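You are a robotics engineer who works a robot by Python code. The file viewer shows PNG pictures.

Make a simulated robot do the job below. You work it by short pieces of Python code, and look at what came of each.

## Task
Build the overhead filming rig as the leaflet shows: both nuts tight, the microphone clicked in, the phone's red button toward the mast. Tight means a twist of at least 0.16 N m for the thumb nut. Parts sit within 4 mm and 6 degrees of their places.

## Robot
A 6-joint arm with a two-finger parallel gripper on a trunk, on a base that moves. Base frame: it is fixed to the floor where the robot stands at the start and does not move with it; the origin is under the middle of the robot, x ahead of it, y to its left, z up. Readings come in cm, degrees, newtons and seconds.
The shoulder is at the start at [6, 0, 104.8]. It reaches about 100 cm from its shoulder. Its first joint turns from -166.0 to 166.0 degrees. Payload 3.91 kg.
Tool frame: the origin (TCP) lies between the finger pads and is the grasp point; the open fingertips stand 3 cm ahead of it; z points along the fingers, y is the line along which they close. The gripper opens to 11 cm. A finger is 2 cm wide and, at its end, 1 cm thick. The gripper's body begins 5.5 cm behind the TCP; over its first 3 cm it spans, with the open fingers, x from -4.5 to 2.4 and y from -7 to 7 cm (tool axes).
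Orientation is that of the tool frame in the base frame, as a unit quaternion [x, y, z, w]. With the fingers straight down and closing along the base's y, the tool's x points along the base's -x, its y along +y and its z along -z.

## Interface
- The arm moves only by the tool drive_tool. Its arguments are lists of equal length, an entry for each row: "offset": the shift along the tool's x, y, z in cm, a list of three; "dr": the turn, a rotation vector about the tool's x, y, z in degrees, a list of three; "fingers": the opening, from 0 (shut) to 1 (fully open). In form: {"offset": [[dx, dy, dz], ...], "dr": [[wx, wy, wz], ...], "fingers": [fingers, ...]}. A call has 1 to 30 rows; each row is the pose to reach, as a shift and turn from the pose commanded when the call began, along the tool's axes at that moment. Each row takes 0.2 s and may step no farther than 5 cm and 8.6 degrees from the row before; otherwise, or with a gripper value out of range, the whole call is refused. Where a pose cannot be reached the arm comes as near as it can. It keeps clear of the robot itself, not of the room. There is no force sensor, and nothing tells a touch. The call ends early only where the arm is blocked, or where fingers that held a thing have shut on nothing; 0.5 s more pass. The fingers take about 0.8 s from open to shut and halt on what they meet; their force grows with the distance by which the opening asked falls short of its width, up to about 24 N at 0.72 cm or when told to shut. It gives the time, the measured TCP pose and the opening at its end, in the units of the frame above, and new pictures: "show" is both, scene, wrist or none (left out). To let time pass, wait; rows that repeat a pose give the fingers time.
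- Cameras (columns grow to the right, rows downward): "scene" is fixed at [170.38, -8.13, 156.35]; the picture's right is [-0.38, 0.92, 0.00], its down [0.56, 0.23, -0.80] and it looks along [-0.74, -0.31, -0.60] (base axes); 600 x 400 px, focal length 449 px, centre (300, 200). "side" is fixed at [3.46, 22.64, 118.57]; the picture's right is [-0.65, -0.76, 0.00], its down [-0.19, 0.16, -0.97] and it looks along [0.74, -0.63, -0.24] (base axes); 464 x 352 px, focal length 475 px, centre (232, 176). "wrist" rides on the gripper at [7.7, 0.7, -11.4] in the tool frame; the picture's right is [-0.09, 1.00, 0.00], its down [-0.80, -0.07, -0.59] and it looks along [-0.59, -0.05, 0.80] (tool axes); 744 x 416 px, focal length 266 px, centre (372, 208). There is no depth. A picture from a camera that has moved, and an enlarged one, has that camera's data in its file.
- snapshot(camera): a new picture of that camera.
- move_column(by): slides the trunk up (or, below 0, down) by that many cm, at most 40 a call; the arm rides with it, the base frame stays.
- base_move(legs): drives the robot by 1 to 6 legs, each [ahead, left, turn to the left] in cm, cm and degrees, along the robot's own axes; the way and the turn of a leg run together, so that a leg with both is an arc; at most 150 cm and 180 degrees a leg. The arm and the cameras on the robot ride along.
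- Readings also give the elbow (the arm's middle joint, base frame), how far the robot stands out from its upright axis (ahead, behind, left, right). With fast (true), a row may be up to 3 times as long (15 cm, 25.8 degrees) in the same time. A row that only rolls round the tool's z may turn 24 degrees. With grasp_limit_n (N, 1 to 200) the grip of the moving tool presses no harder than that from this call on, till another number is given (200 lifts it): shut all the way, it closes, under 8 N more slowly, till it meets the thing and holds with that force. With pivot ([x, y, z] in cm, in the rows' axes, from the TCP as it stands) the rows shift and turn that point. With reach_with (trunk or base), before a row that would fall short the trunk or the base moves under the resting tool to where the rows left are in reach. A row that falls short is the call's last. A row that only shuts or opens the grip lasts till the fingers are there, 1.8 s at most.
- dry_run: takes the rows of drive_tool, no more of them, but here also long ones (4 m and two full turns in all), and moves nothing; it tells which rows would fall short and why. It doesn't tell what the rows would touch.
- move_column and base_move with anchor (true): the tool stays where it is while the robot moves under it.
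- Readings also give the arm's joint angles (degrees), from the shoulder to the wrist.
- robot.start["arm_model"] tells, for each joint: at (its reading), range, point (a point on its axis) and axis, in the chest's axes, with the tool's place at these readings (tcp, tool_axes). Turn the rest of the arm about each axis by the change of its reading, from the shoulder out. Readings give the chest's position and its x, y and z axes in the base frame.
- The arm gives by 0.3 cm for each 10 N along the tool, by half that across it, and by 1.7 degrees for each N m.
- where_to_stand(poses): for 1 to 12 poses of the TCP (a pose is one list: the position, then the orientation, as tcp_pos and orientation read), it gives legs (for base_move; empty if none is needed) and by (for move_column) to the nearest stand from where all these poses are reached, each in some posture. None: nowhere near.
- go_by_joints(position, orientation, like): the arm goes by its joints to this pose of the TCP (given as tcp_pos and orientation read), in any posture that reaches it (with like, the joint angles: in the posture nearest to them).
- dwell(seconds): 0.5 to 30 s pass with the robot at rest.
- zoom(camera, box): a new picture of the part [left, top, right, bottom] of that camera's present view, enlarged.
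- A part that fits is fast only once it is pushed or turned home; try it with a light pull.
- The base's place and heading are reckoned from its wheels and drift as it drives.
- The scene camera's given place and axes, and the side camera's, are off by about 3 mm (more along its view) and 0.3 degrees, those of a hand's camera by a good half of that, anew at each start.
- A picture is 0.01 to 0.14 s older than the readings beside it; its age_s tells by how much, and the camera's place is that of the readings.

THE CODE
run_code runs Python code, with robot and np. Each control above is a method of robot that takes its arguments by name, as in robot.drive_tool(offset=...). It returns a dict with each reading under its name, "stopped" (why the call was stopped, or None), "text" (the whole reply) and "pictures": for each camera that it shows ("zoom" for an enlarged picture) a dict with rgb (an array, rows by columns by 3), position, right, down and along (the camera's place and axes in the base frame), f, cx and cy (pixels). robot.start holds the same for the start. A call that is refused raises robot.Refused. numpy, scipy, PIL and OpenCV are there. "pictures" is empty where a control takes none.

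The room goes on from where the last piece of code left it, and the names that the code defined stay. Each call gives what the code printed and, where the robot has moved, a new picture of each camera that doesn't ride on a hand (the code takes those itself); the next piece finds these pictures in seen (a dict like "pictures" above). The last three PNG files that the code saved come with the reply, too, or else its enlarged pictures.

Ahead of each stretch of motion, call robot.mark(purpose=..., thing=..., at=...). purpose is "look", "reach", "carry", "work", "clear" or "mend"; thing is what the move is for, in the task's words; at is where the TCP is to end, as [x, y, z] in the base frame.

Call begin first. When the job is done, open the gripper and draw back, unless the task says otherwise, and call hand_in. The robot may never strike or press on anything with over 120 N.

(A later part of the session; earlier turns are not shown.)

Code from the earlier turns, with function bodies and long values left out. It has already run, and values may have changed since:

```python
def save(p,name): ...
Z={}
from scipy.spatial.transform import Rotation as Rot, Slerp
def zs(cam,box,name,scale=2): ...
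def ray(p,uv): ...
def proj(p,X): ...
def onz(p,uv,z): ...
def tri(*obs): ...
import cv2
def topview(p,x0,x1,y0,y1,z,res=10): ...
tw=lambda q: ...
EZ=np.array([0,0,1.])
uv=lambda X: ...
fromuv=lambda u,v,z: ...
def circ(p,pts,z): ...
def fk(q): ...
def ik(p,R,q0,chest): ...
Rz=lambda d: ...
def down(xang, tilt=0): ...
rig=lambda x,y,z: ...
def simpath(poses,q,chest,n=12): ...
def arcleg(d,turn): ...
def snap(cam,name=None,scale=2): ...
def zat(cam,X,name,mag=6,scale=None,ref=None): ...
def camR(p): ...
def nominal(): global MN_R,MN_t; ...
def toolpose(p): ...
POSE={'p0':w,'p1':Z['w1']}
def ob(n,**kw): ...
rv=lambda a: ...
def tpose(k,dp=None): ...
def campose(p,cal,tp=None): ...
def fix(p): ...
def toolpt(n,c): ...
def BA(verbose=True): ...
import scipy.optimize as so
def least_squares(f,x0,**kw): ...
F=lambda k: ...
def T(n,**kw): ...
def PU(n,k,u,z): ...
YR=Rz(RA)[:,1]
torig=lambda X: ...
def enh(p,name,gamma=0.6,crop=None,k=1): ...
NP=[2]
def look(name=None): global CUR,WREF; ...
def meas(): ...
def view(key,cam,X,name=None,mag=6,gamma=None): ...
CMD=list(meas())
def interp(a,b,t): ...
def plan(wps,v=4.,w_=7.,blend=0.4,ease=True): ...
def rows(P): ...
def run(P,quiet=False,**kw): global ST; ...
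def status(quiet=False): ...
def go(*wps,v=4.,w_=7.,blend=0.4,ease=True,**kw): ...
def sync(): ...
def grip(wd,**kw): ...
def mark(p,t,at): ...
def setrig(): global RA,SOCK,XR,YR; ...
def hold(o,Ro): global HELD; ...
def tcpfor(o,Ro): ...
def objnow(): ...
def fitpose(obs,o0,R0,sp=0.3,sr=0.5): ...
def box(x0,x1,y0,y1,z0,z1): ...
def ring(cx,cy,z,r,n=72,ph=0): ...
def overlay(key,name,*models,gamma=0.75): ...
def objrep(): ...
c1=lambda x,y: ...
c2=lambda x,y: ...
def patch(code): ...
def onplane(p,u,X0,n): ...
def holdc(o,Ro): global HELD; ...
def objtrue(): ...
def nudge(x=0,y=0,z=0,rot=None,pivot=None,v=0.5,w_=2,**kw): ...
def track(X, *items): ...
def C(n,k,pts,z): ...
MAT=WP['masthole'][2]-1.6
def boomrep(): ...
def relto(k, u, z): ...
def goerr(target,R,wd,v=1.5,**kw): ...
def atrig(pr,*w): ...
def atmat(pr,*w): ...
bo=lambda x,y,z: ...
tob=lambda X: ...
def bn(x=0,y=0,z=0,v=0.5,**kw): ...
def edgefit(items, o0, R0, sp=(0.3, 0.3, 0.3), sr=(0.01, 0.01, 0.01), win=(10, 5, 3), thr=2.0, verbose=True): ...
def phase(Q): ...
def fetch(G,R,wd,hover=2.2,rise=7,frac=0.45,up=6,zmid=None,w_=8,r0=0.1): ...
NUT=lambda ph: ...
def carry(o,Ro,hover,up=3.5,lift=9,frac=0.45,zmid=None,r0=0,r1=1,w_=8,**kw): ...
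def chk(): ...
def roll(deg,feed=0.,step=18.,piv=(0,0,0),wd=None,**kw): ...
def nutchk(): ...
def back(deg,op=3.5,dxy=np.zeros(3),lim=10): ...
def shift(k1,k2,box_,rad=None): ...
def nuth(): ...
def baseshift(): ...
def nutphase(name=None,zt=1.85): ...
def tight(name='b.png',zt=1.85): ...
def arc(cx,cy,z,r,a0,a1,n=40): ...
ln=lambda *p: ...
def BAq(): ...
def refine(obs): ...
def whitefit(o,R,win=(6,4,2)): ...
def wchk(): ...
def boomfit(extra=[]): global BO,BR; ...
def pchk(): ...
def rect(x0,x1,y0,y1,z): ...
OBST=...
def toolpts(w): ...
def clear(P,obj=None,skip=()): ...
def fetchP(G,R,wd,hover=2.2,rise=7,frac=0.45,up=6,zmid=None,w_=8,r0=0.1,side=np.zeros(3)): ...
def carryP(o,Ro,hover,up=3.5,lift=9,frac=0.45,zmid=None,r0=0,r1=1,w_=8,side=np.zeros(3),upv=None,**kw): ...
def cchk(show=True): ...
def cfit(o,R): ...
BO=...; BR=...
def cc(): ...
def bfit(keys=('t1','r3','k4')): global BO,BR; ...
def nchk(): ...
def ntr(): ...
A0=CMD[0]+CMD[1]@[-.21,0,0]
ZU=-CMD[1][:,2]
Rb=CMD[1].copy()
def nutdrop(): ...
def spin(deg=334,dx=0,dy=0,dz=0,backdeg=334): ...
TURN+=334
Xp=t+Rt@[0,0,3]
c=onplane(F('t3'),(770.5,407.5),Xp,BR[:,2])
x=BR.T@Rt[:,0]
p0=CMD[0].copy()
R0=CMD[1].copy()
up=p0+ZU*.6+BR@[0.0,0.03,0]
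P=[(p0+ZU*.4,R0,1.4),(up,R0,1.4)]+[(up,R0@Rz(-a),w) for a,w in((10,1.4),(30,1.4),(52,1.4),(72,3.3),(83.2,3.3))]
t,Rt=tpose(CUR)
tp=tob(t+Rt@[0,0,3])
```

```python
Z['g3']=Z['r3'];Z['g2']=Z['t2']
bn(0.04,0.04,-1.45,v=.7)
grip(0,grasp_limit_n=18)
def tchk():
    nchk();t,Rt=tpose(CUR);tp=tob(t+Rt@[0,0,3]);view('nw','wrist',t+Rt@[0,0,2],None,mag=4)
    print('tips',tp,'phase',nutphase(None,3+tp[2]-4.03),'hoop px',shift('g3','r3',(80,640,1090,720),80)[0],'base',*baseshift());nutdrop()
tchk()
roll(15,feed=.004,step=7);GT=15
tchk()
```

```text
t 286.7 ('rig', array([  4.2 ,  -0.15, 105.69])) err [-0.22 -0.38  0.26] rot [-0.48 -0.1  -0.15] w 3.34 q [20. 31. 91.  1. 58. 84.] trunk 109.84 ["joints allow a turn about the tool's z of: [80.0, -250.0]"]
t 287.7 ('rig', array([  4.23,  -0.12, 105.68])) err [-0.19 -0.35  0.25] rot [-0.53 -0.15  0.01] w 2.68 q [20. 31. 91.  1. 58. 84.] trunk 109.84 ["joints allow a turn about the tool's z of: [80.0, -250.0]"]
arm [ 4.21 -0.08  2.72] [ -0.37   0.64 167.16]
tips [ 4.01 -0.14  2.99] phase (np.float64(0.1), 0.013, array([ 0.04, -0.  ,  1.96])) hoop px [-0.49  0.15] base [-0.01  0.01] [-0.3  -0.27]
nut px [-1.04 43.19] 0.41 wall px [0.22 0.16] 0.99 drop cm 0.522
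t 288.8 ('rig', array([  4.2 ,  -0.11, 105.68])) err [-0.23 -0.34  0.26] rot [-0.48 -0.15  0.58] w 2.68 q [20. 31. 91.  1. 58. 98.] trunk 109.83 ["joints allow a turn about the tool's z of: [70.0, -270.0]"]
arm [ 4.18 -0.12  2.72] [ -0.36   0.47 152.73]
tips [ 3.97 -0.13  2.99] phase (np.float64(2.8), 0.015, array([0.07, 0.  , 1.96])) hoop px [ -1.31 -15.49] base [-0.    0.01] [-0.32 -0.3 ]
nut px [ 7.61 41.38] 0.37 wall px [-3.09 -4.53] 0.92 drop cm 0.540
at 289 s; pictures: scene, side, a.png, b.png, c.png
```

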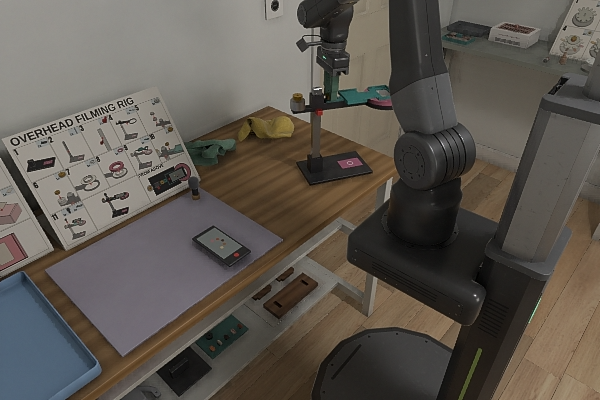

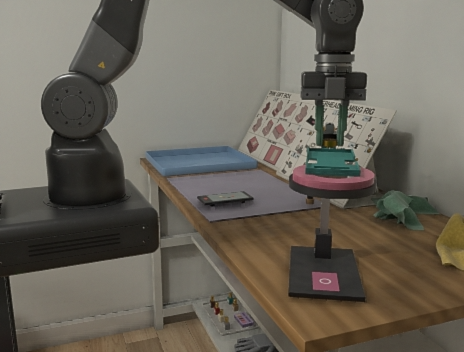

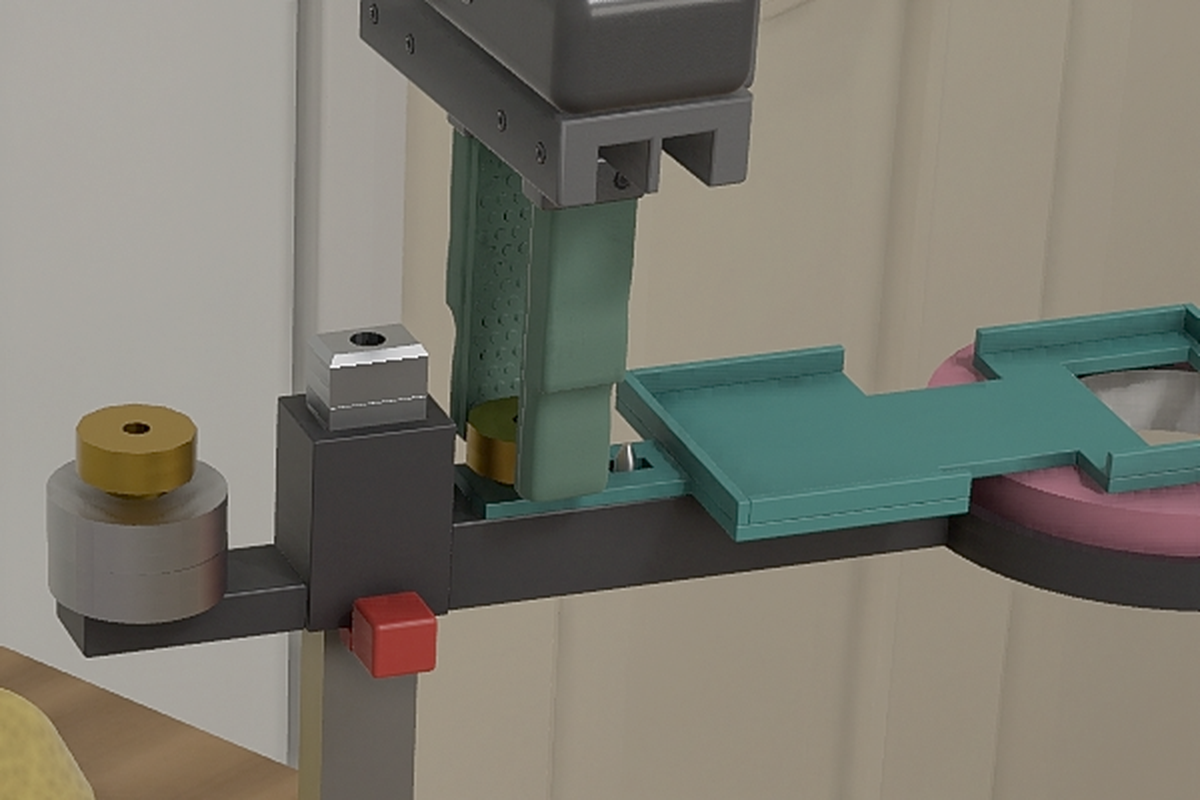

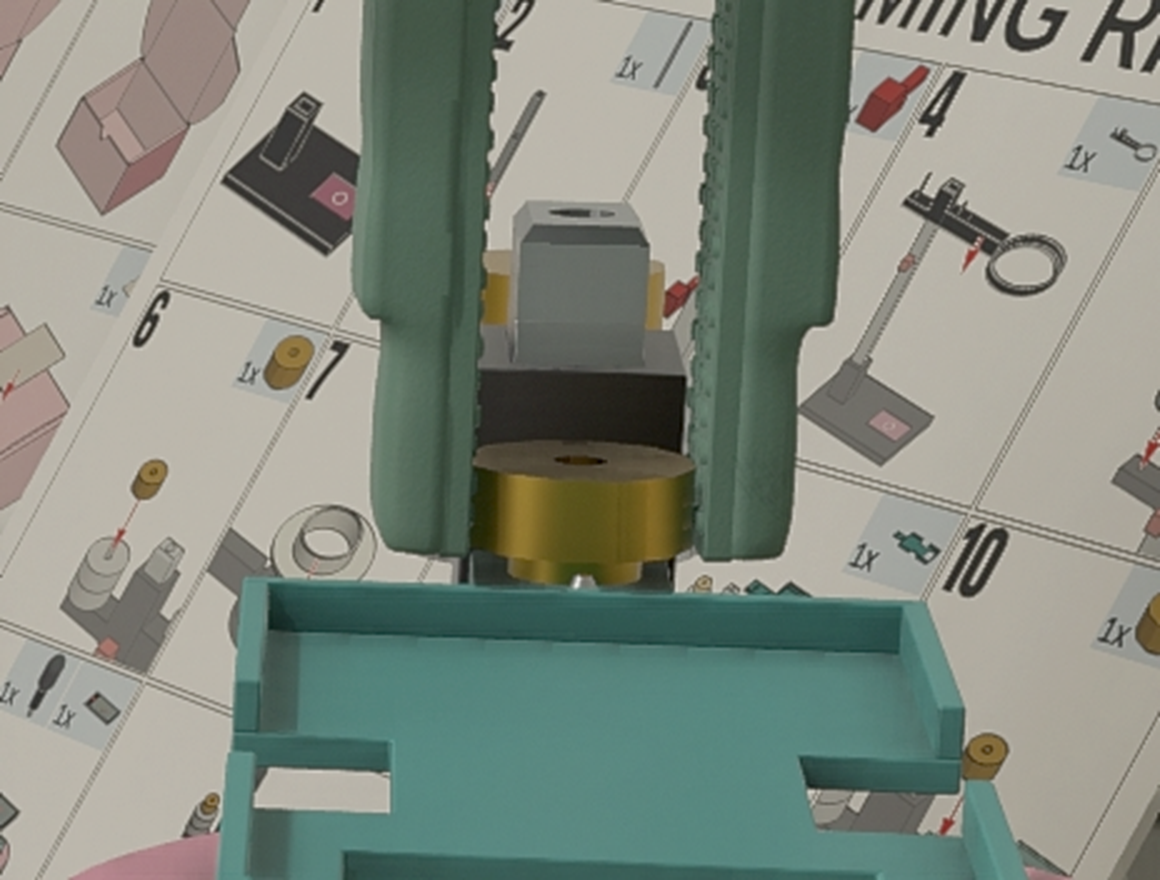

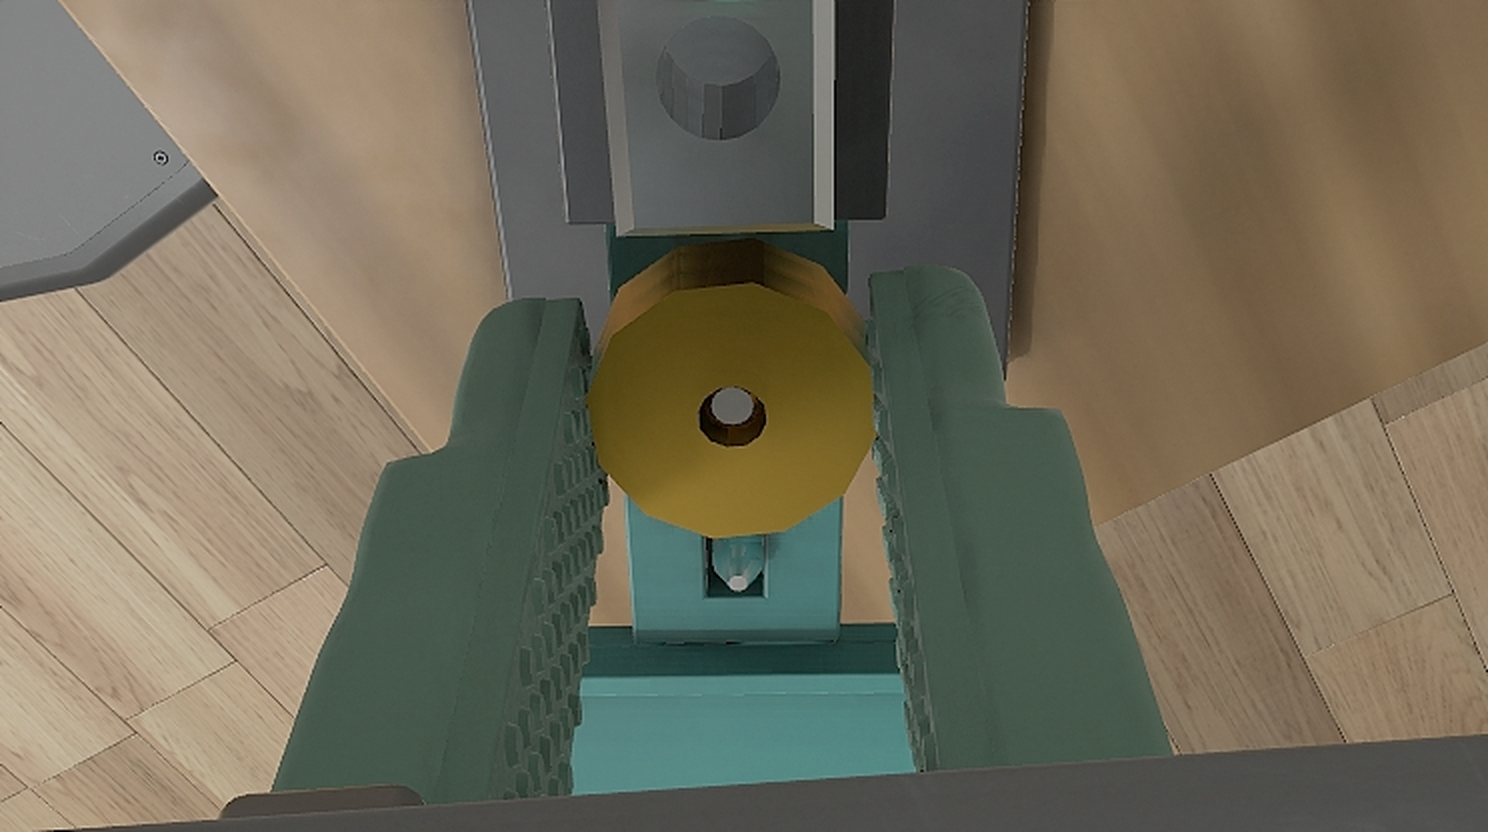

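```python
roll(8,step=5);GT+=8
tchk()
```

```text
t 289.8 ('rig', array([  4.38,  -0.11, 105.79])) err [-0.04 -0.34  0.36] rot [-0.53 -0.    0.14] w 2.73 q [ 20.  31.  91.   1.  58. 107.] trunk 109.84 ["joints allow a turn about the tool's z of: [60.0, -280.0]"]
arm [ 4.35 -0.15  2.83] [ -0.19   0.53 144.29]
tips [ 4.14 -0.12  3.1 ] phase (np.float64(8.4), 0.02, array([ 0.05, -0.01,  2.07])) hoop px [ -1.   -14.11] base [-0.    0.01] [-0.31 -0.31]
nut px [14.79 40.55] 0.37 wall px [ 2.41 -3.19] 0.91 drop cm 0.519
at 290 s; pictures: scene, side, a.png, b.png, c.png
```

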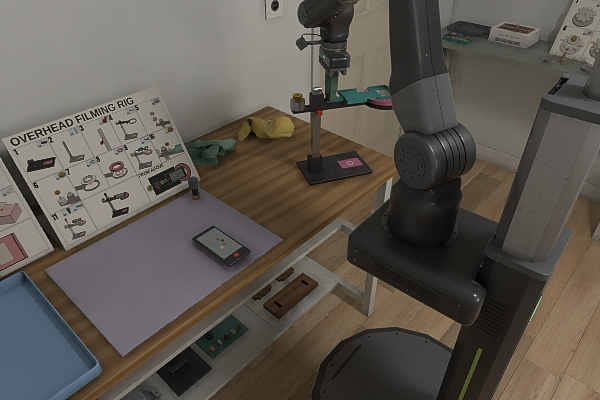

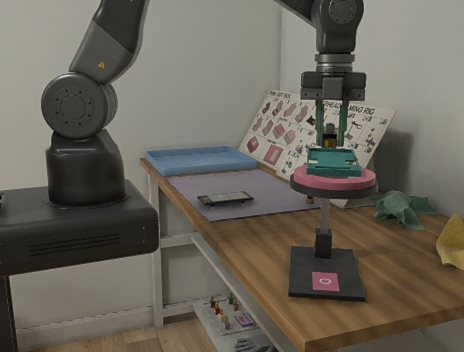

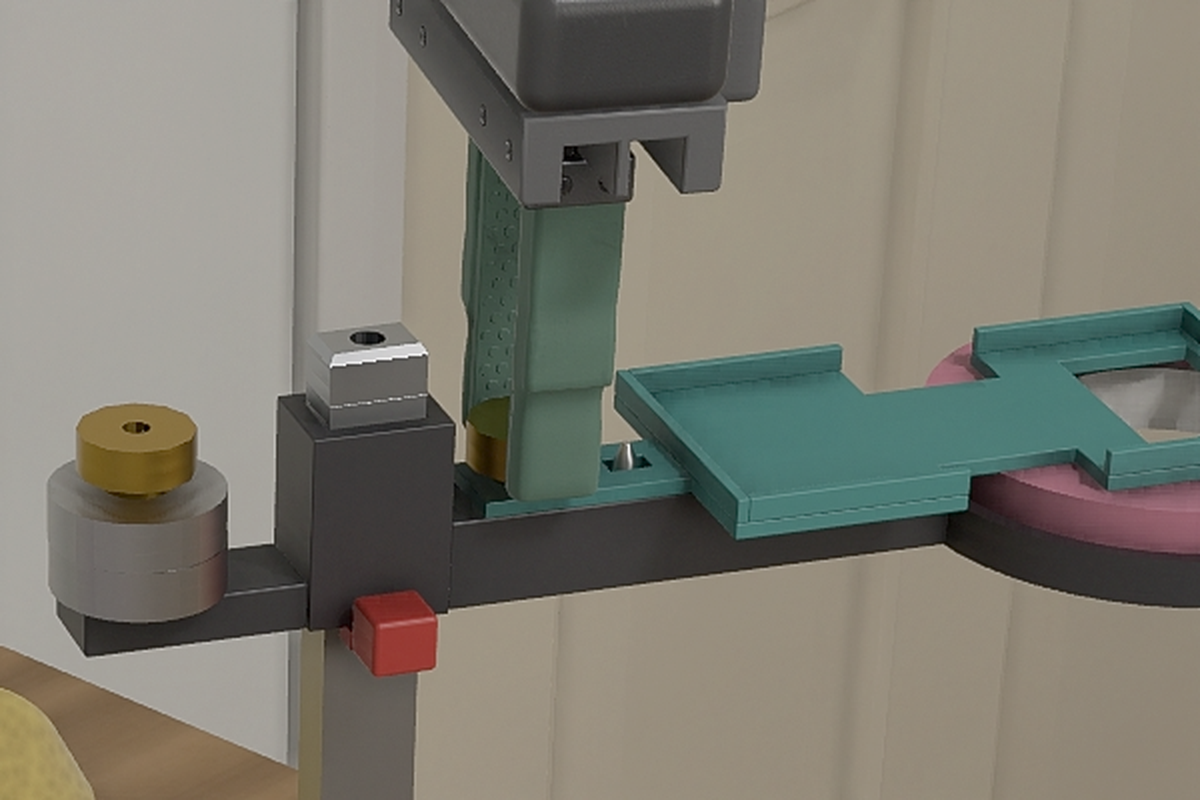

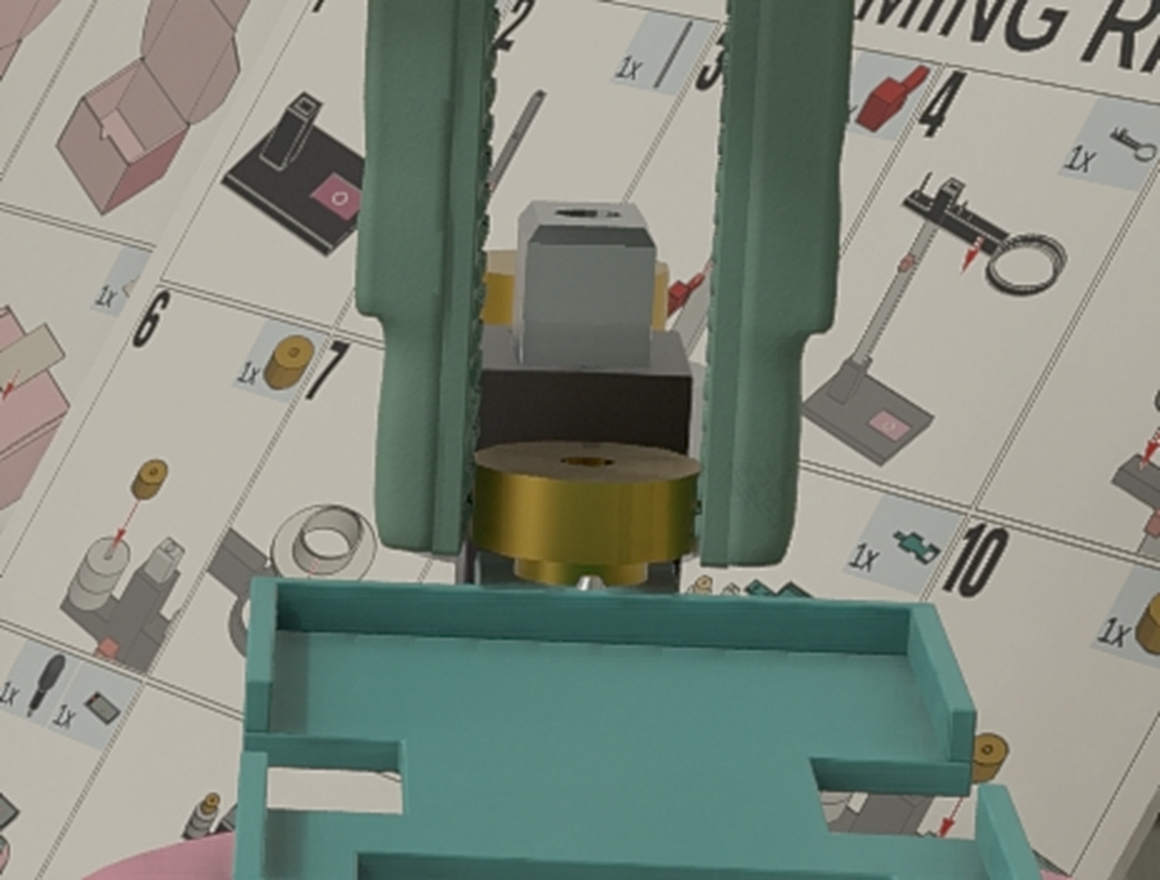

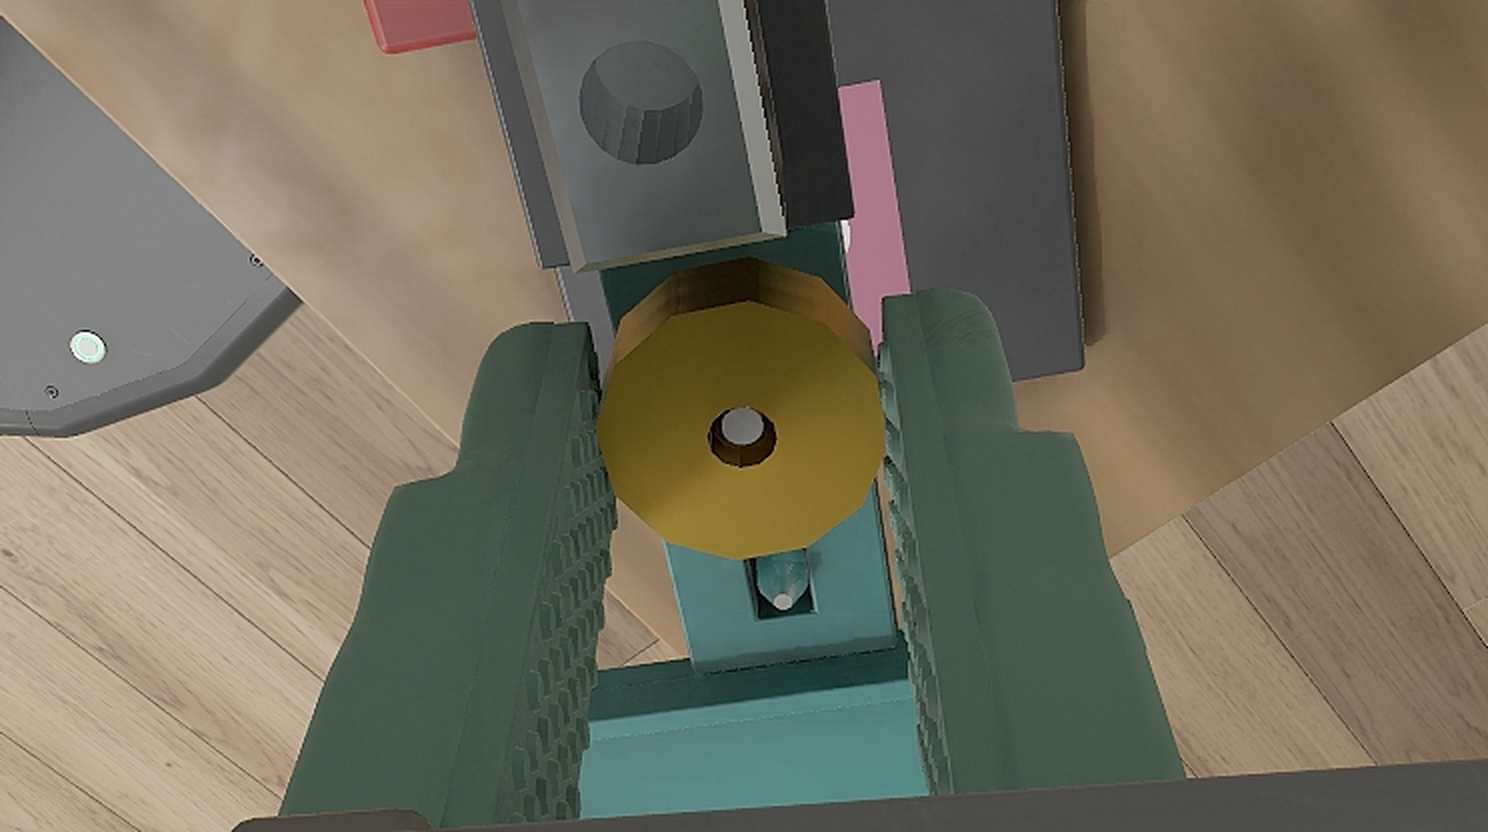

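```python
def relrot(ka,kb):
    pa,pb=fix(POSE[ka]),fix(POSE[kb]);s=cv2.SIFT_create(4000,contrastThreshold=.008)
    def ft(p):
        g=cv2.resize(cv2.cvtColor(p['rgb'],cv2.COLOR_RGB2GRAY),None,fx=2,fy=2,interpolation=cv2.INTER_CUBIC);m=np.full(g.shape,255,np.uint8)
        cv2.fillPoly(m,[np.array([(100,832),(350,480),(520,460),(600,0),(880,0),(950,440),(1120,430),(1400,832)])],0);return s.detectAndCompute(g,m)
    (k1,d1),(k2,d2)=ft(pa),ft(pb);M=[a for a,b in cv2.BFMatcher().knnMatch(d1,d2,k=2) if a.distance<.7*b.distance]
    def dirs(p,u):
        u=(np.array(u)+.25)/2;D=np.array(p['along'])+np.outer((u[:,0]-p['cx'])/p['f'],p['right'])+np.outer((u[:,1]-p['cy'])/p['f'],p['down']);return D/np.linalg.norm(D,axis=1)[:,None]
    A=dirs(pa,[k1[m.queryIdx].pt for m in M]);B=dirs(pb,[k2[m.trainIdx].pt for m in M]);b0=np.array(pb['position'])-np.array(pa['position'])
    def res(x):
        n=np.cross(b0+x[3:],A);n/=np.linalg.norm(n,axis=1)[:,None];return np.r_[((B@rv(x[:3]).T)*n).sum(1)*266/.2,x[:2]/.2,x[3:]/.1]
    r=so.least_squares(res,np.zeros(6),loss='cauchy');Ra,Rb_=tpose(ka)[1],rv(r.x[:3])@tpose(kb)[1]
    print(len(M),'inl',(np.abs(r.fun)<2).mean().round(2),'corr',r.x.round(2),'true roll',Rot.from_matrix(Ra.T@Rb_).as_rotvec(degrees=True))
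n=NP[0]-1;KU,K15,K23='p%d'%(n-2),'p%d'%(n-1),'p%d'%n
relrot(KU,K15);relrot(KU,K23)
```

```text
135 inl 0.64 corr [-0.04 -0.06  0.14 -0.01  0.02  0.11] true roll [-0.03  0.06 14.29]
68 inl 0.62 corr [-0.05  0.22 -0.11  0.   -0.   -0.02] true roll [-0.2   0.02 22.97]
at 290 s; pictures: none, as the robot has not moved
```

```python
mark('clear','second thumb nut',CMD[0])
grip(3.8,grasp_limit_n=200)
look();relrot(K23,CUR)
t,Rt=tpose(CUR);tp=tob(t+Rt@[0,0,3]);print(nutphase(None,3+tp[2]-4.03))
view('t1','scene',rig(8.5,0,103));view('t2','side',rig(12,0,103),'c.png');view('r3','side',rig(21,0,101),None,4.5);view('k4','side',rig(4,0,101))
BO,BR=edgefit([('r3',arc(21,0,0,6.5,-85,85)+arc(21,0,1.2,6.5,95,115)+arc(21,0,1.2,6.5,245,265))],BO,BR,sp=(.01,.05,.01),sr=(.1,.4,1.5),win=(16,10,5));bfit();o,R,h,e=cfit(bo(0,0,2.2),BR)
view('m1','scene',fromuv(107.6,-42,83),'a.png');view('m2','side',fromuv(107.6,-42,83),'b.png')
```

```text
t 290.5 ('rig', array([  4.35,   0.25, 105.63])) err [-0.07  0.02  0.21] rot [-0.39 -0.    0.23] w 3.79 q [ 20.  31.  90.   1.  58. 106.] trunk 109.83 ["joints allow a turn about the tool's z of: [60.0, -280.0]"]
401 inl 0.7 corr [ 0.12  0.03 -0.16  0.01  0.26  0.18] true roll [-0.1  -0.11  0.07]
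(np.float64(9.0), 0.022, array([ 0.05, -0.06,  1.91]))
edgefit n [169] inl 0.75 shift [0.0, 0.001, 0.002, -0.254, -0.016, 0.405]
edgefit n [116, 116, 39] inl 0.87 shift [0.005, 0.07, 0.001, -0.214, 0.016, -0.147]
boom [ 0.13  0.11 99.78] [-0.23  1.15  0.07] stud1 [ -5.38   0.12 104.69] stud2 [  4.2    0.13 103.58] hoop [ 21.15   0.14 100.56]
edgefit n [210, 166] inl 0.81 shift [0.042, -0.027, 0.001, -0.259, -0.106, -0.225]
fixed hole1 [ 4.04 -0.04  2.21] hole2 [ 6.64 -0.05  2.21] grip [18.84 -0.1   2.24] [-0.26 -0.11 -0.22]
at 291 s; pictures: scene, side, c.png, a.png, b.png
```

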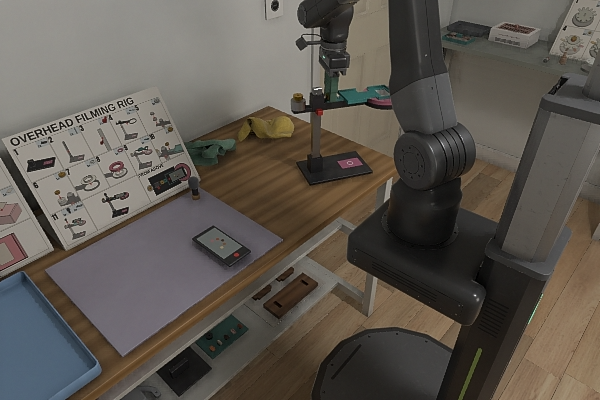

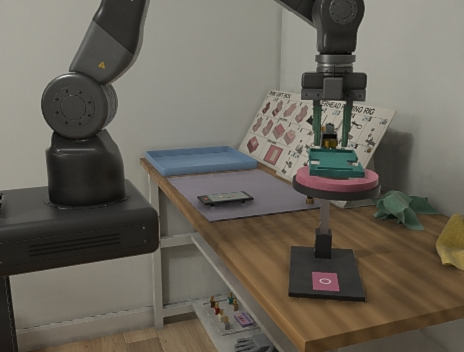

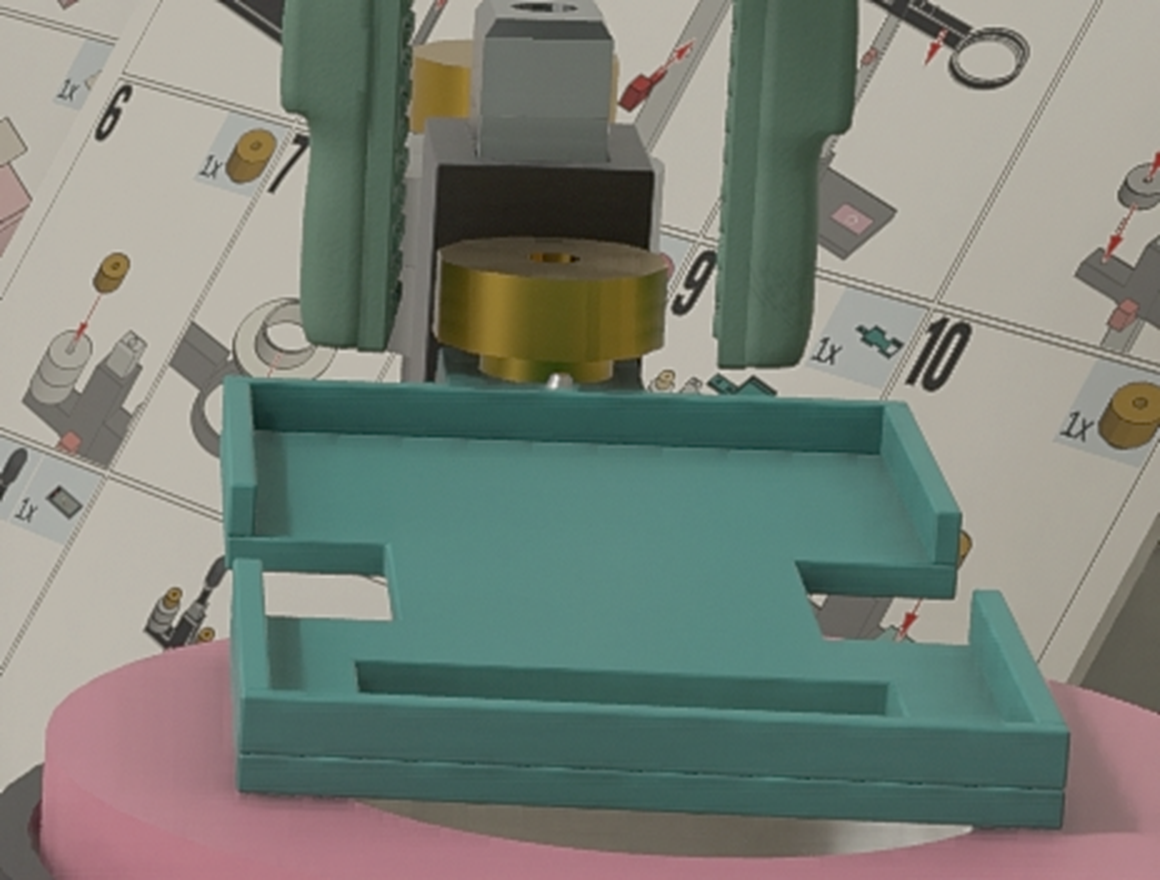

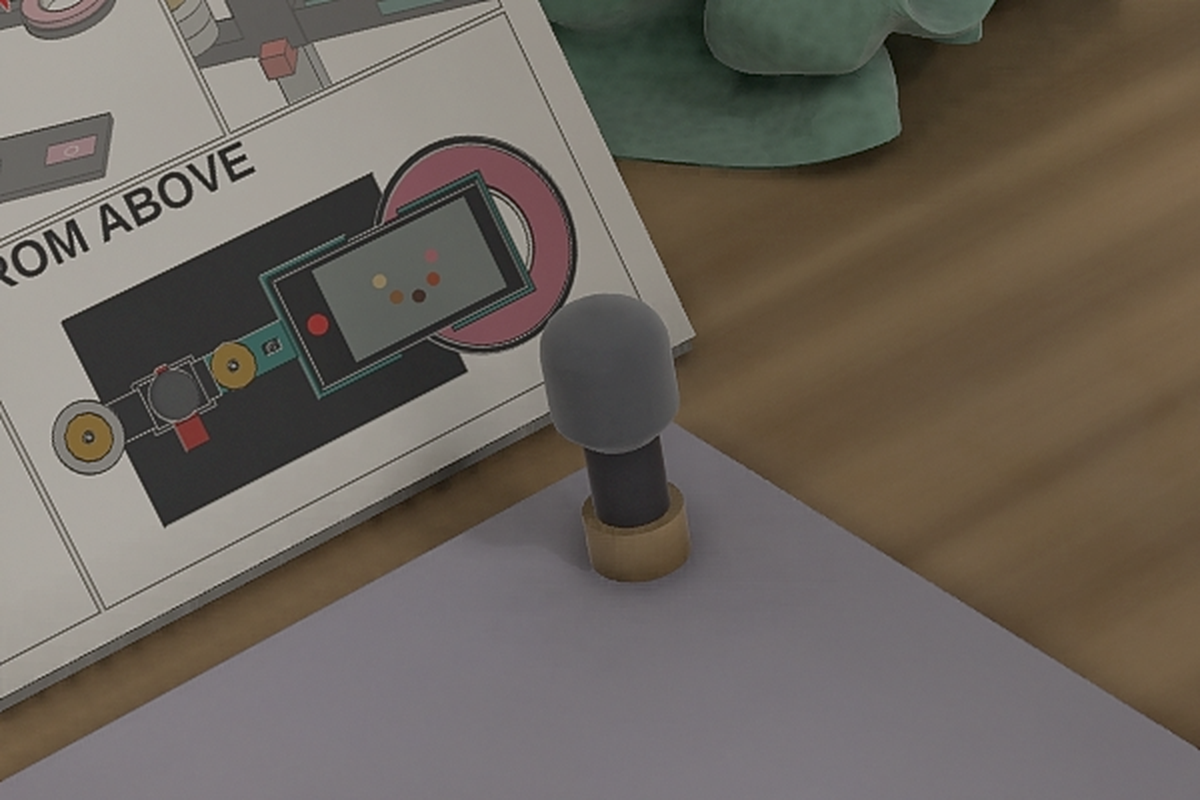

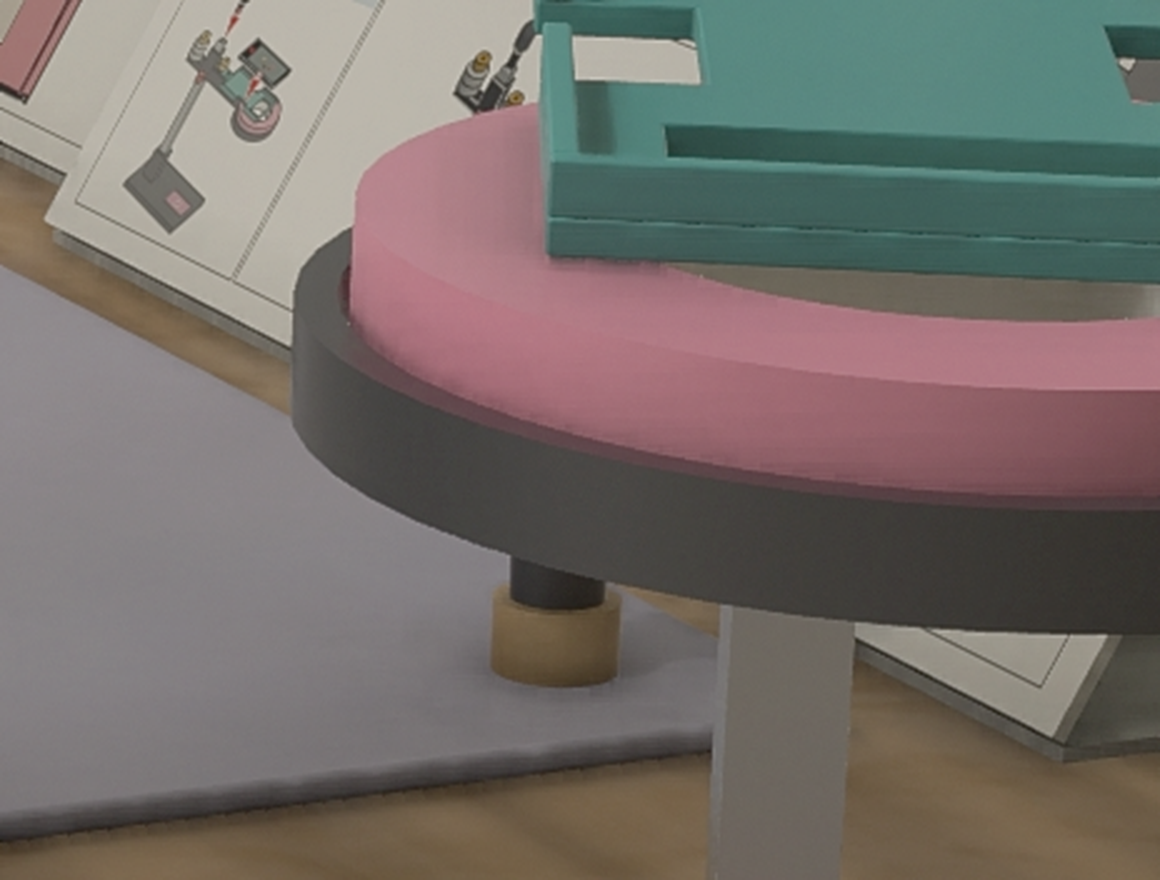

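```python
CRO2,CRR2=o,R
H=T('holder top',m1=(633,507),m2=(557,599))
H,_=edgefit([('m1',arc(0,0,0,1.2,-40,120)),('m2',arc(0,0,0,1.2,50,210))],np.r_[H[:2],MAT],np.eye(3),sp=(.2,.2,.01),win=(6,3));print(uv(H))
p=F('m1');n=np.array(p['position'])-H;n[2]=0;n/=np.linalg.norm(n);sd=np.cross(EZ,n)
for nm,u in [('stemL',(585,448)),('stemR',(660,437)),('stemL2',(595,508)),('stemR2',(670,502)),('headL',(541,350)),('headR',(670,335)),('headL2',(550,410)),('headR2',(679,400)),('holdL',(582,510)),('holdR',(684,503))]:
    X=onplane(p,u,H,n)-H;print(nm,round(X@sd,2),round(X[2],2))
MIC=ring(0,0,0,1.2,24)+ring(0,0,1.6,1.2,24)+ring(0,0,1.6,.9,24)+ring(0,0,4.8,1.5,24)+ring(0,0,6.8,1.5,24)
overlay('m1','a.png',(MIC,H,np.eye(3)));overlay('m2','b.png',(MIC,H,np.eye(3)))
# the leaflet's picture of the microphone and of the finished rig
p=zs('side',[300,148,328,170],None,2);enh(p,'c.png',.8)
```

```text
holder top xyz [ 86.19 -76.5   79.99] uv [107.48 -41.58  79.99] rig [-37.22  -1.79  79.99] [0.01 0.01]
edgefit n [39, 39] inl 1.00 shift [-0.005, -0.014, 0.002, -0.0, 0.0, 0.0]
[107.48 -41.59  78.62]
stemL -0.85 3.28
stemR 0.9 3.25
stemL2 -0.87 1.52
stemR2 0.88 1.34
headL -1.44 6.22
headR 1.53 6.07
headL2 -1.49 4.51
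headR2 1.48 4.21
holdL -1.18 1.52
holdR 1.2 1.24
at 291 s; pictures: a.png, b.png, c.png
```

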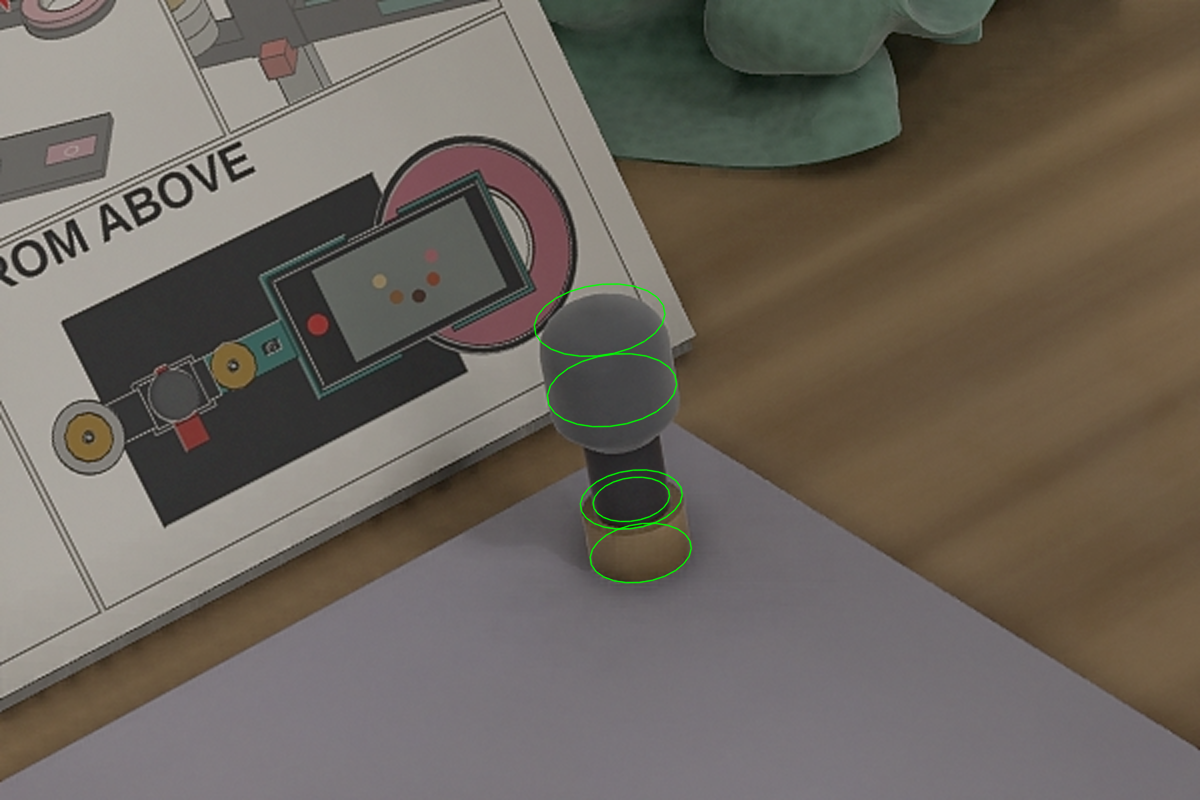

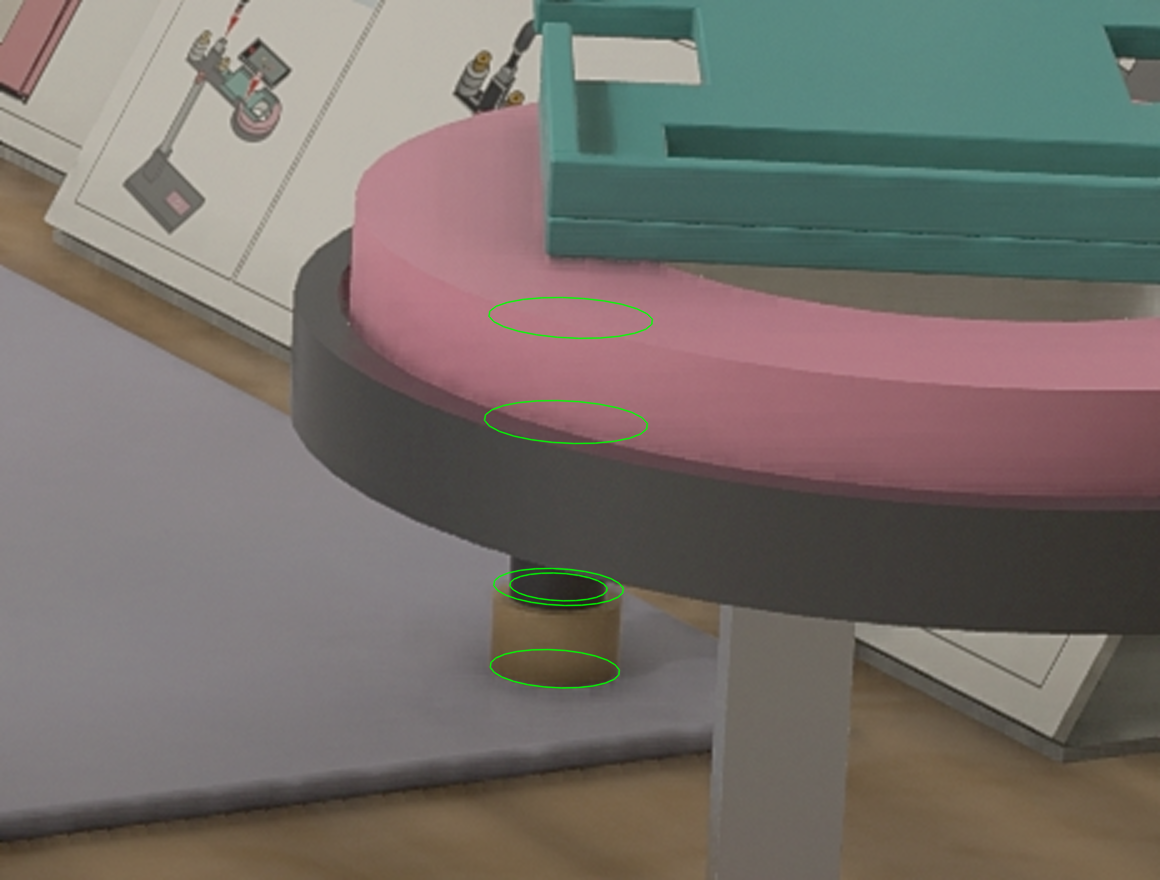

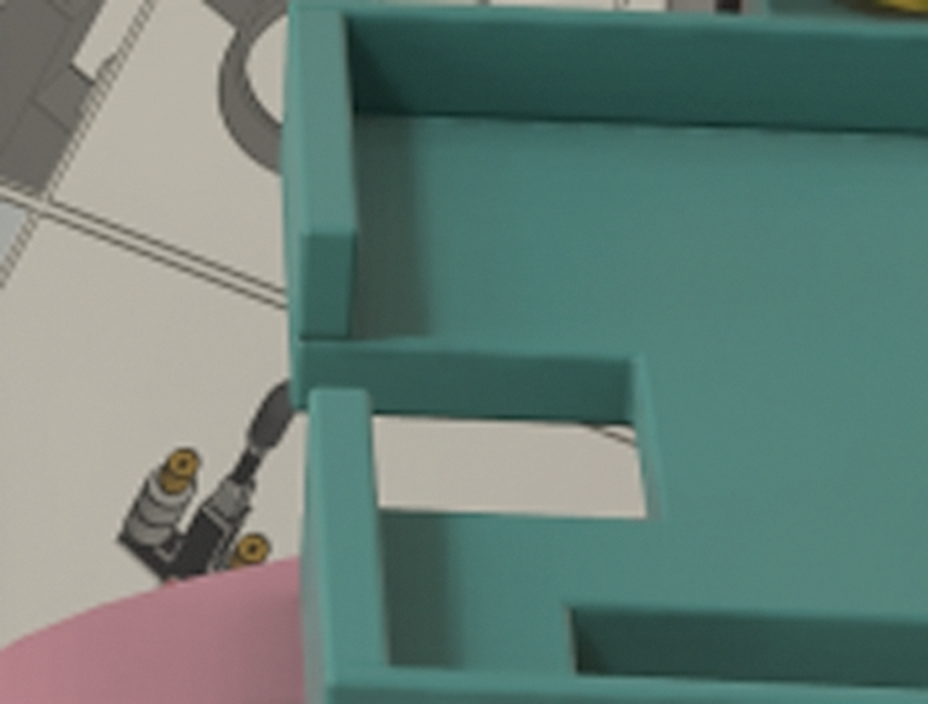

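```python
T('leaflet corner',m1=(694,334),m2=(1061,741))
view('l1','scene',fromuv(112,-55,95),'a.png',3);view('l2','side',fromuv(112,-55,95),'b.png',3)
GM=H+[0,0,6.8];RM=down(25)
OBST['stud']=((2.7,-1.4,101),(7,1.5,103.8))
P=fetchP(GM,RM,4.6,hover=4.2,rise=6,frac=.45,up=4,zmid=111,side=-3*YR,r0=0)
print(len(P),clear(P),clear(P[:1]),robot.dry_run(**rows(P[:30]))['text'])
for p in P: print(torig(p[0]),round(p[2],1))
```

```text
leaflet corner xyz [ 77.54 -80.34  78.5 ] uv [100.71 -48.21  78.5 ] rig [-34.55   7.3   78.5 ] [0.01 0.01]
16 {'mast': (1.17, 2), 'rear': (3.35, 6), 'bar': (0.89, 1), 'stud': (0.13, 1), 'hoop': (8.92, 1), 'mic': (0.0, 16), 'cradle': (2.14, 1), 'mtop': (1.63, 3)} {'mast': (1.19, 1), 'rear': (4.89, 1), 'bar': (0.89, 1), 'stud': (0.13, 1), 'hoop': (8.92, 1), 'mic': (41.91, 1), 'cradle': (2.14, 1), 'mtop': (1.8, 1)} every row is in reach
[  4.42   0.23 107.01] 3.8
[  4.24   0.2  110.16] 3.8
[  0.85  -0.5  111.34] 3.9
[ -3.02  -1.3  111.26] 3.9
[ -6.9   -2.1  111.16] 4.0
[-10.77  -2.76 110.72] 4.1
[-14.54  -3.13 109.59] 4.2
[-18.07  -3.2  107.8 ] 4.2
[-21.27  -3.   105.49] 4.3
[-24.39  -2.73 103.05] 4.4
[-27.5   -2.46 100.62] 4.4
[-30.61  -2.19  98.19] 4.5
[-33.73  -1.92  95.76] 4.5
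[-36.63  -1.67  93.13] 4.6
[-36.98  -1.64  90.54] 4.6
[-36.98  -1.64  89.22] 4.6
at 291 s; pictures: scene, side, a.png, b.png
```

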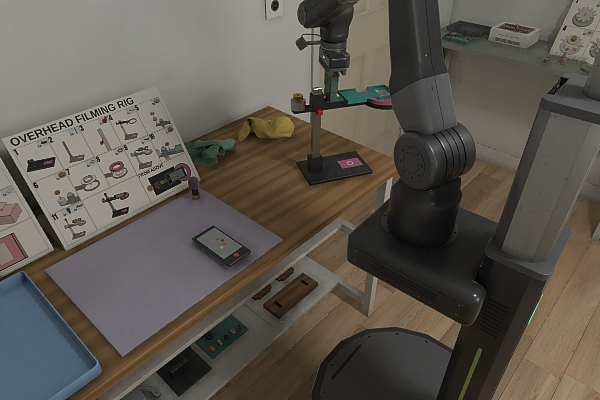

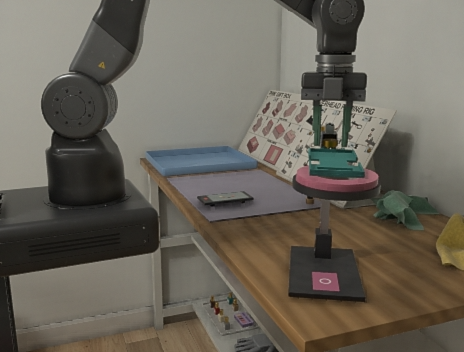

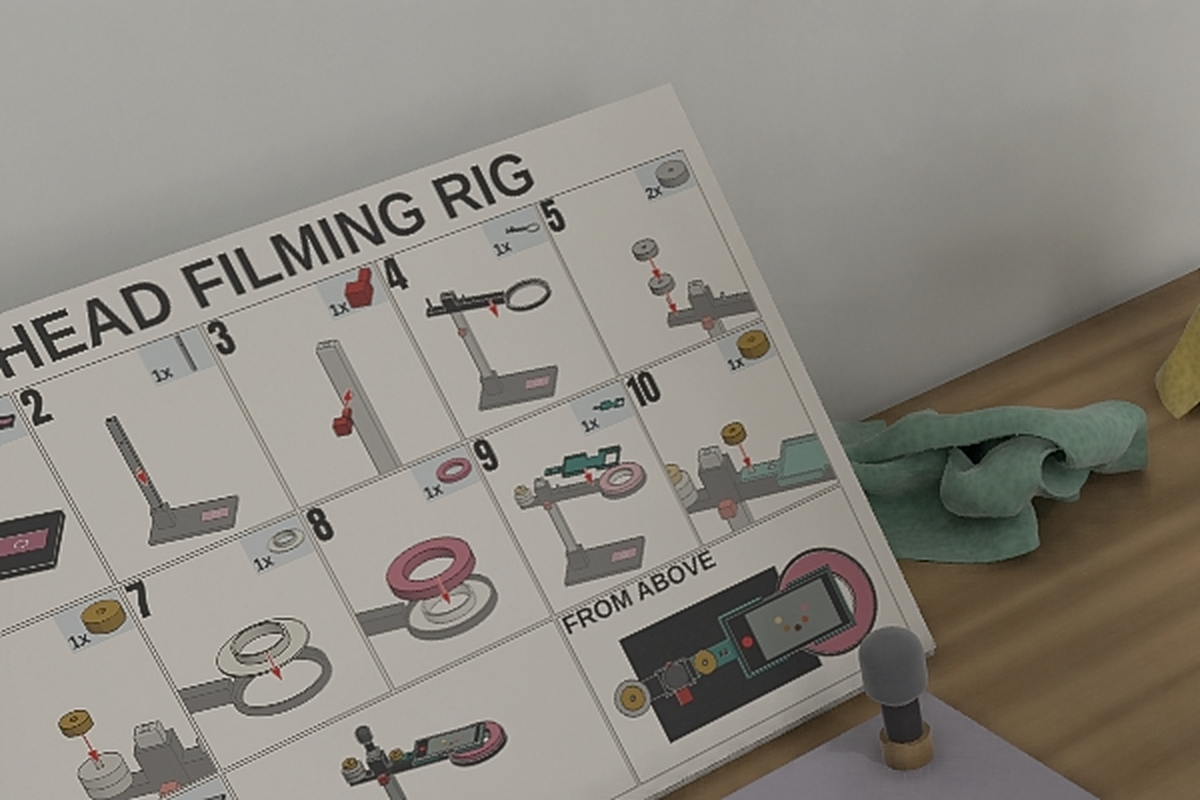

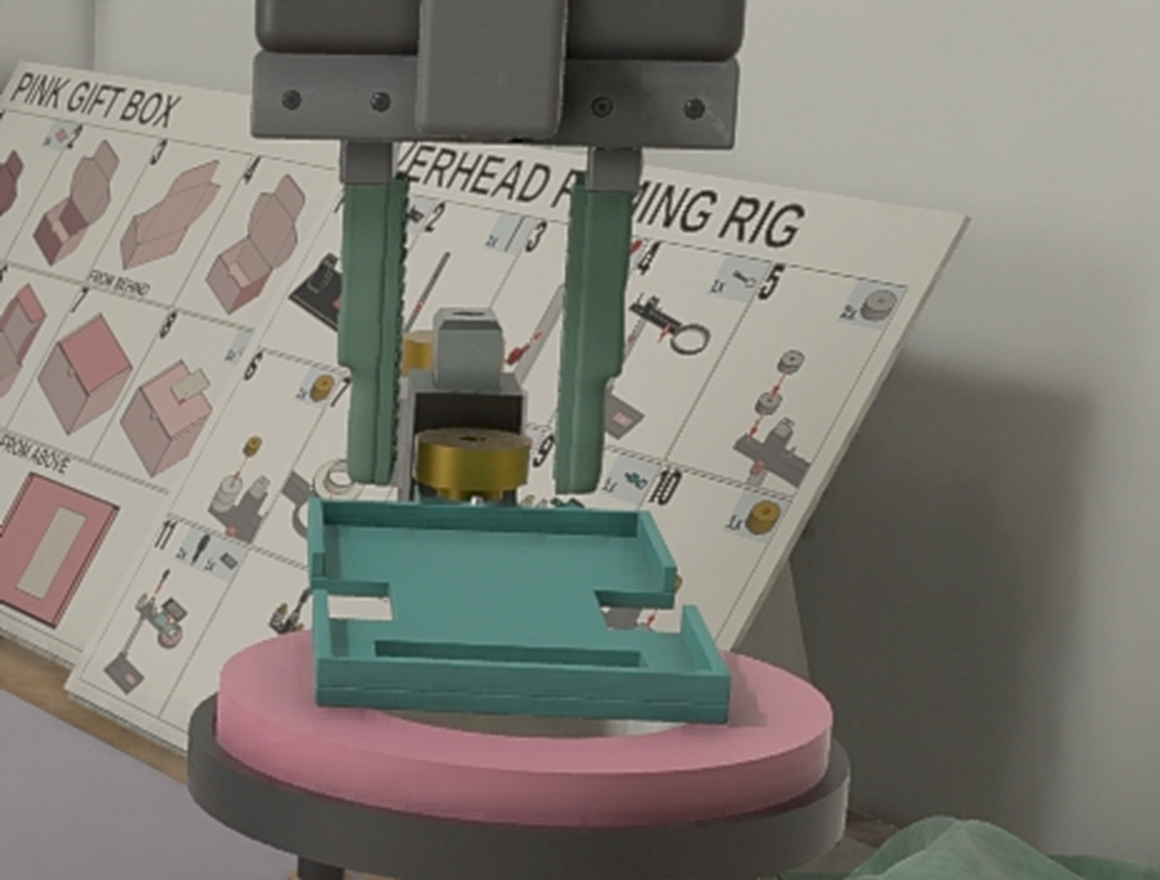

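```python
P=fetchP(GM,RM,4.6,hover=4.2,rise=6.8,frac=.45,up=4,zmid=111.5,side=-3*YR,r0=0)
mark('reach','microphone',GM);run(P)
look();view('mw','wrist',H+[0,0,5],'c.png',mag=2.5);view('m3','scene',fromuv(107.6,-42,85),'a.png')
t,Rt=tpose(CUR);print(Rt.T@(H-t))
MIC=ring(0,0,0,1.2,24)+ring(0,0,1.4,1.2,24)+ring(0,0,1.4,.9,24)+ring(0,0,4.4,1.5,24)+ring(0,0,6.1,1.5,24)
overlay('mw','c.png',(MIC,H,np.eye(3)))
view('mt1','scene',rig(1,0,107));view('mt2','side',rig(0,0,108),'b.png')
```

```text
t 294.4 ('uv', array([107.63, -41.64,  89.57])) err [ 0.43 -0.05  0.35] rot [ 0.07 -0.08 -0.22] w 4.68 q [-20.  62.  63.   0.  55.  66.] trunk 109.7 ["joints allow a turn about the tool's z of: [100.0, -230.0]"]
[-0.06 -0.16 10.95]
at 294 s; pictures: scene, side, a.png, c.png, b.png
```

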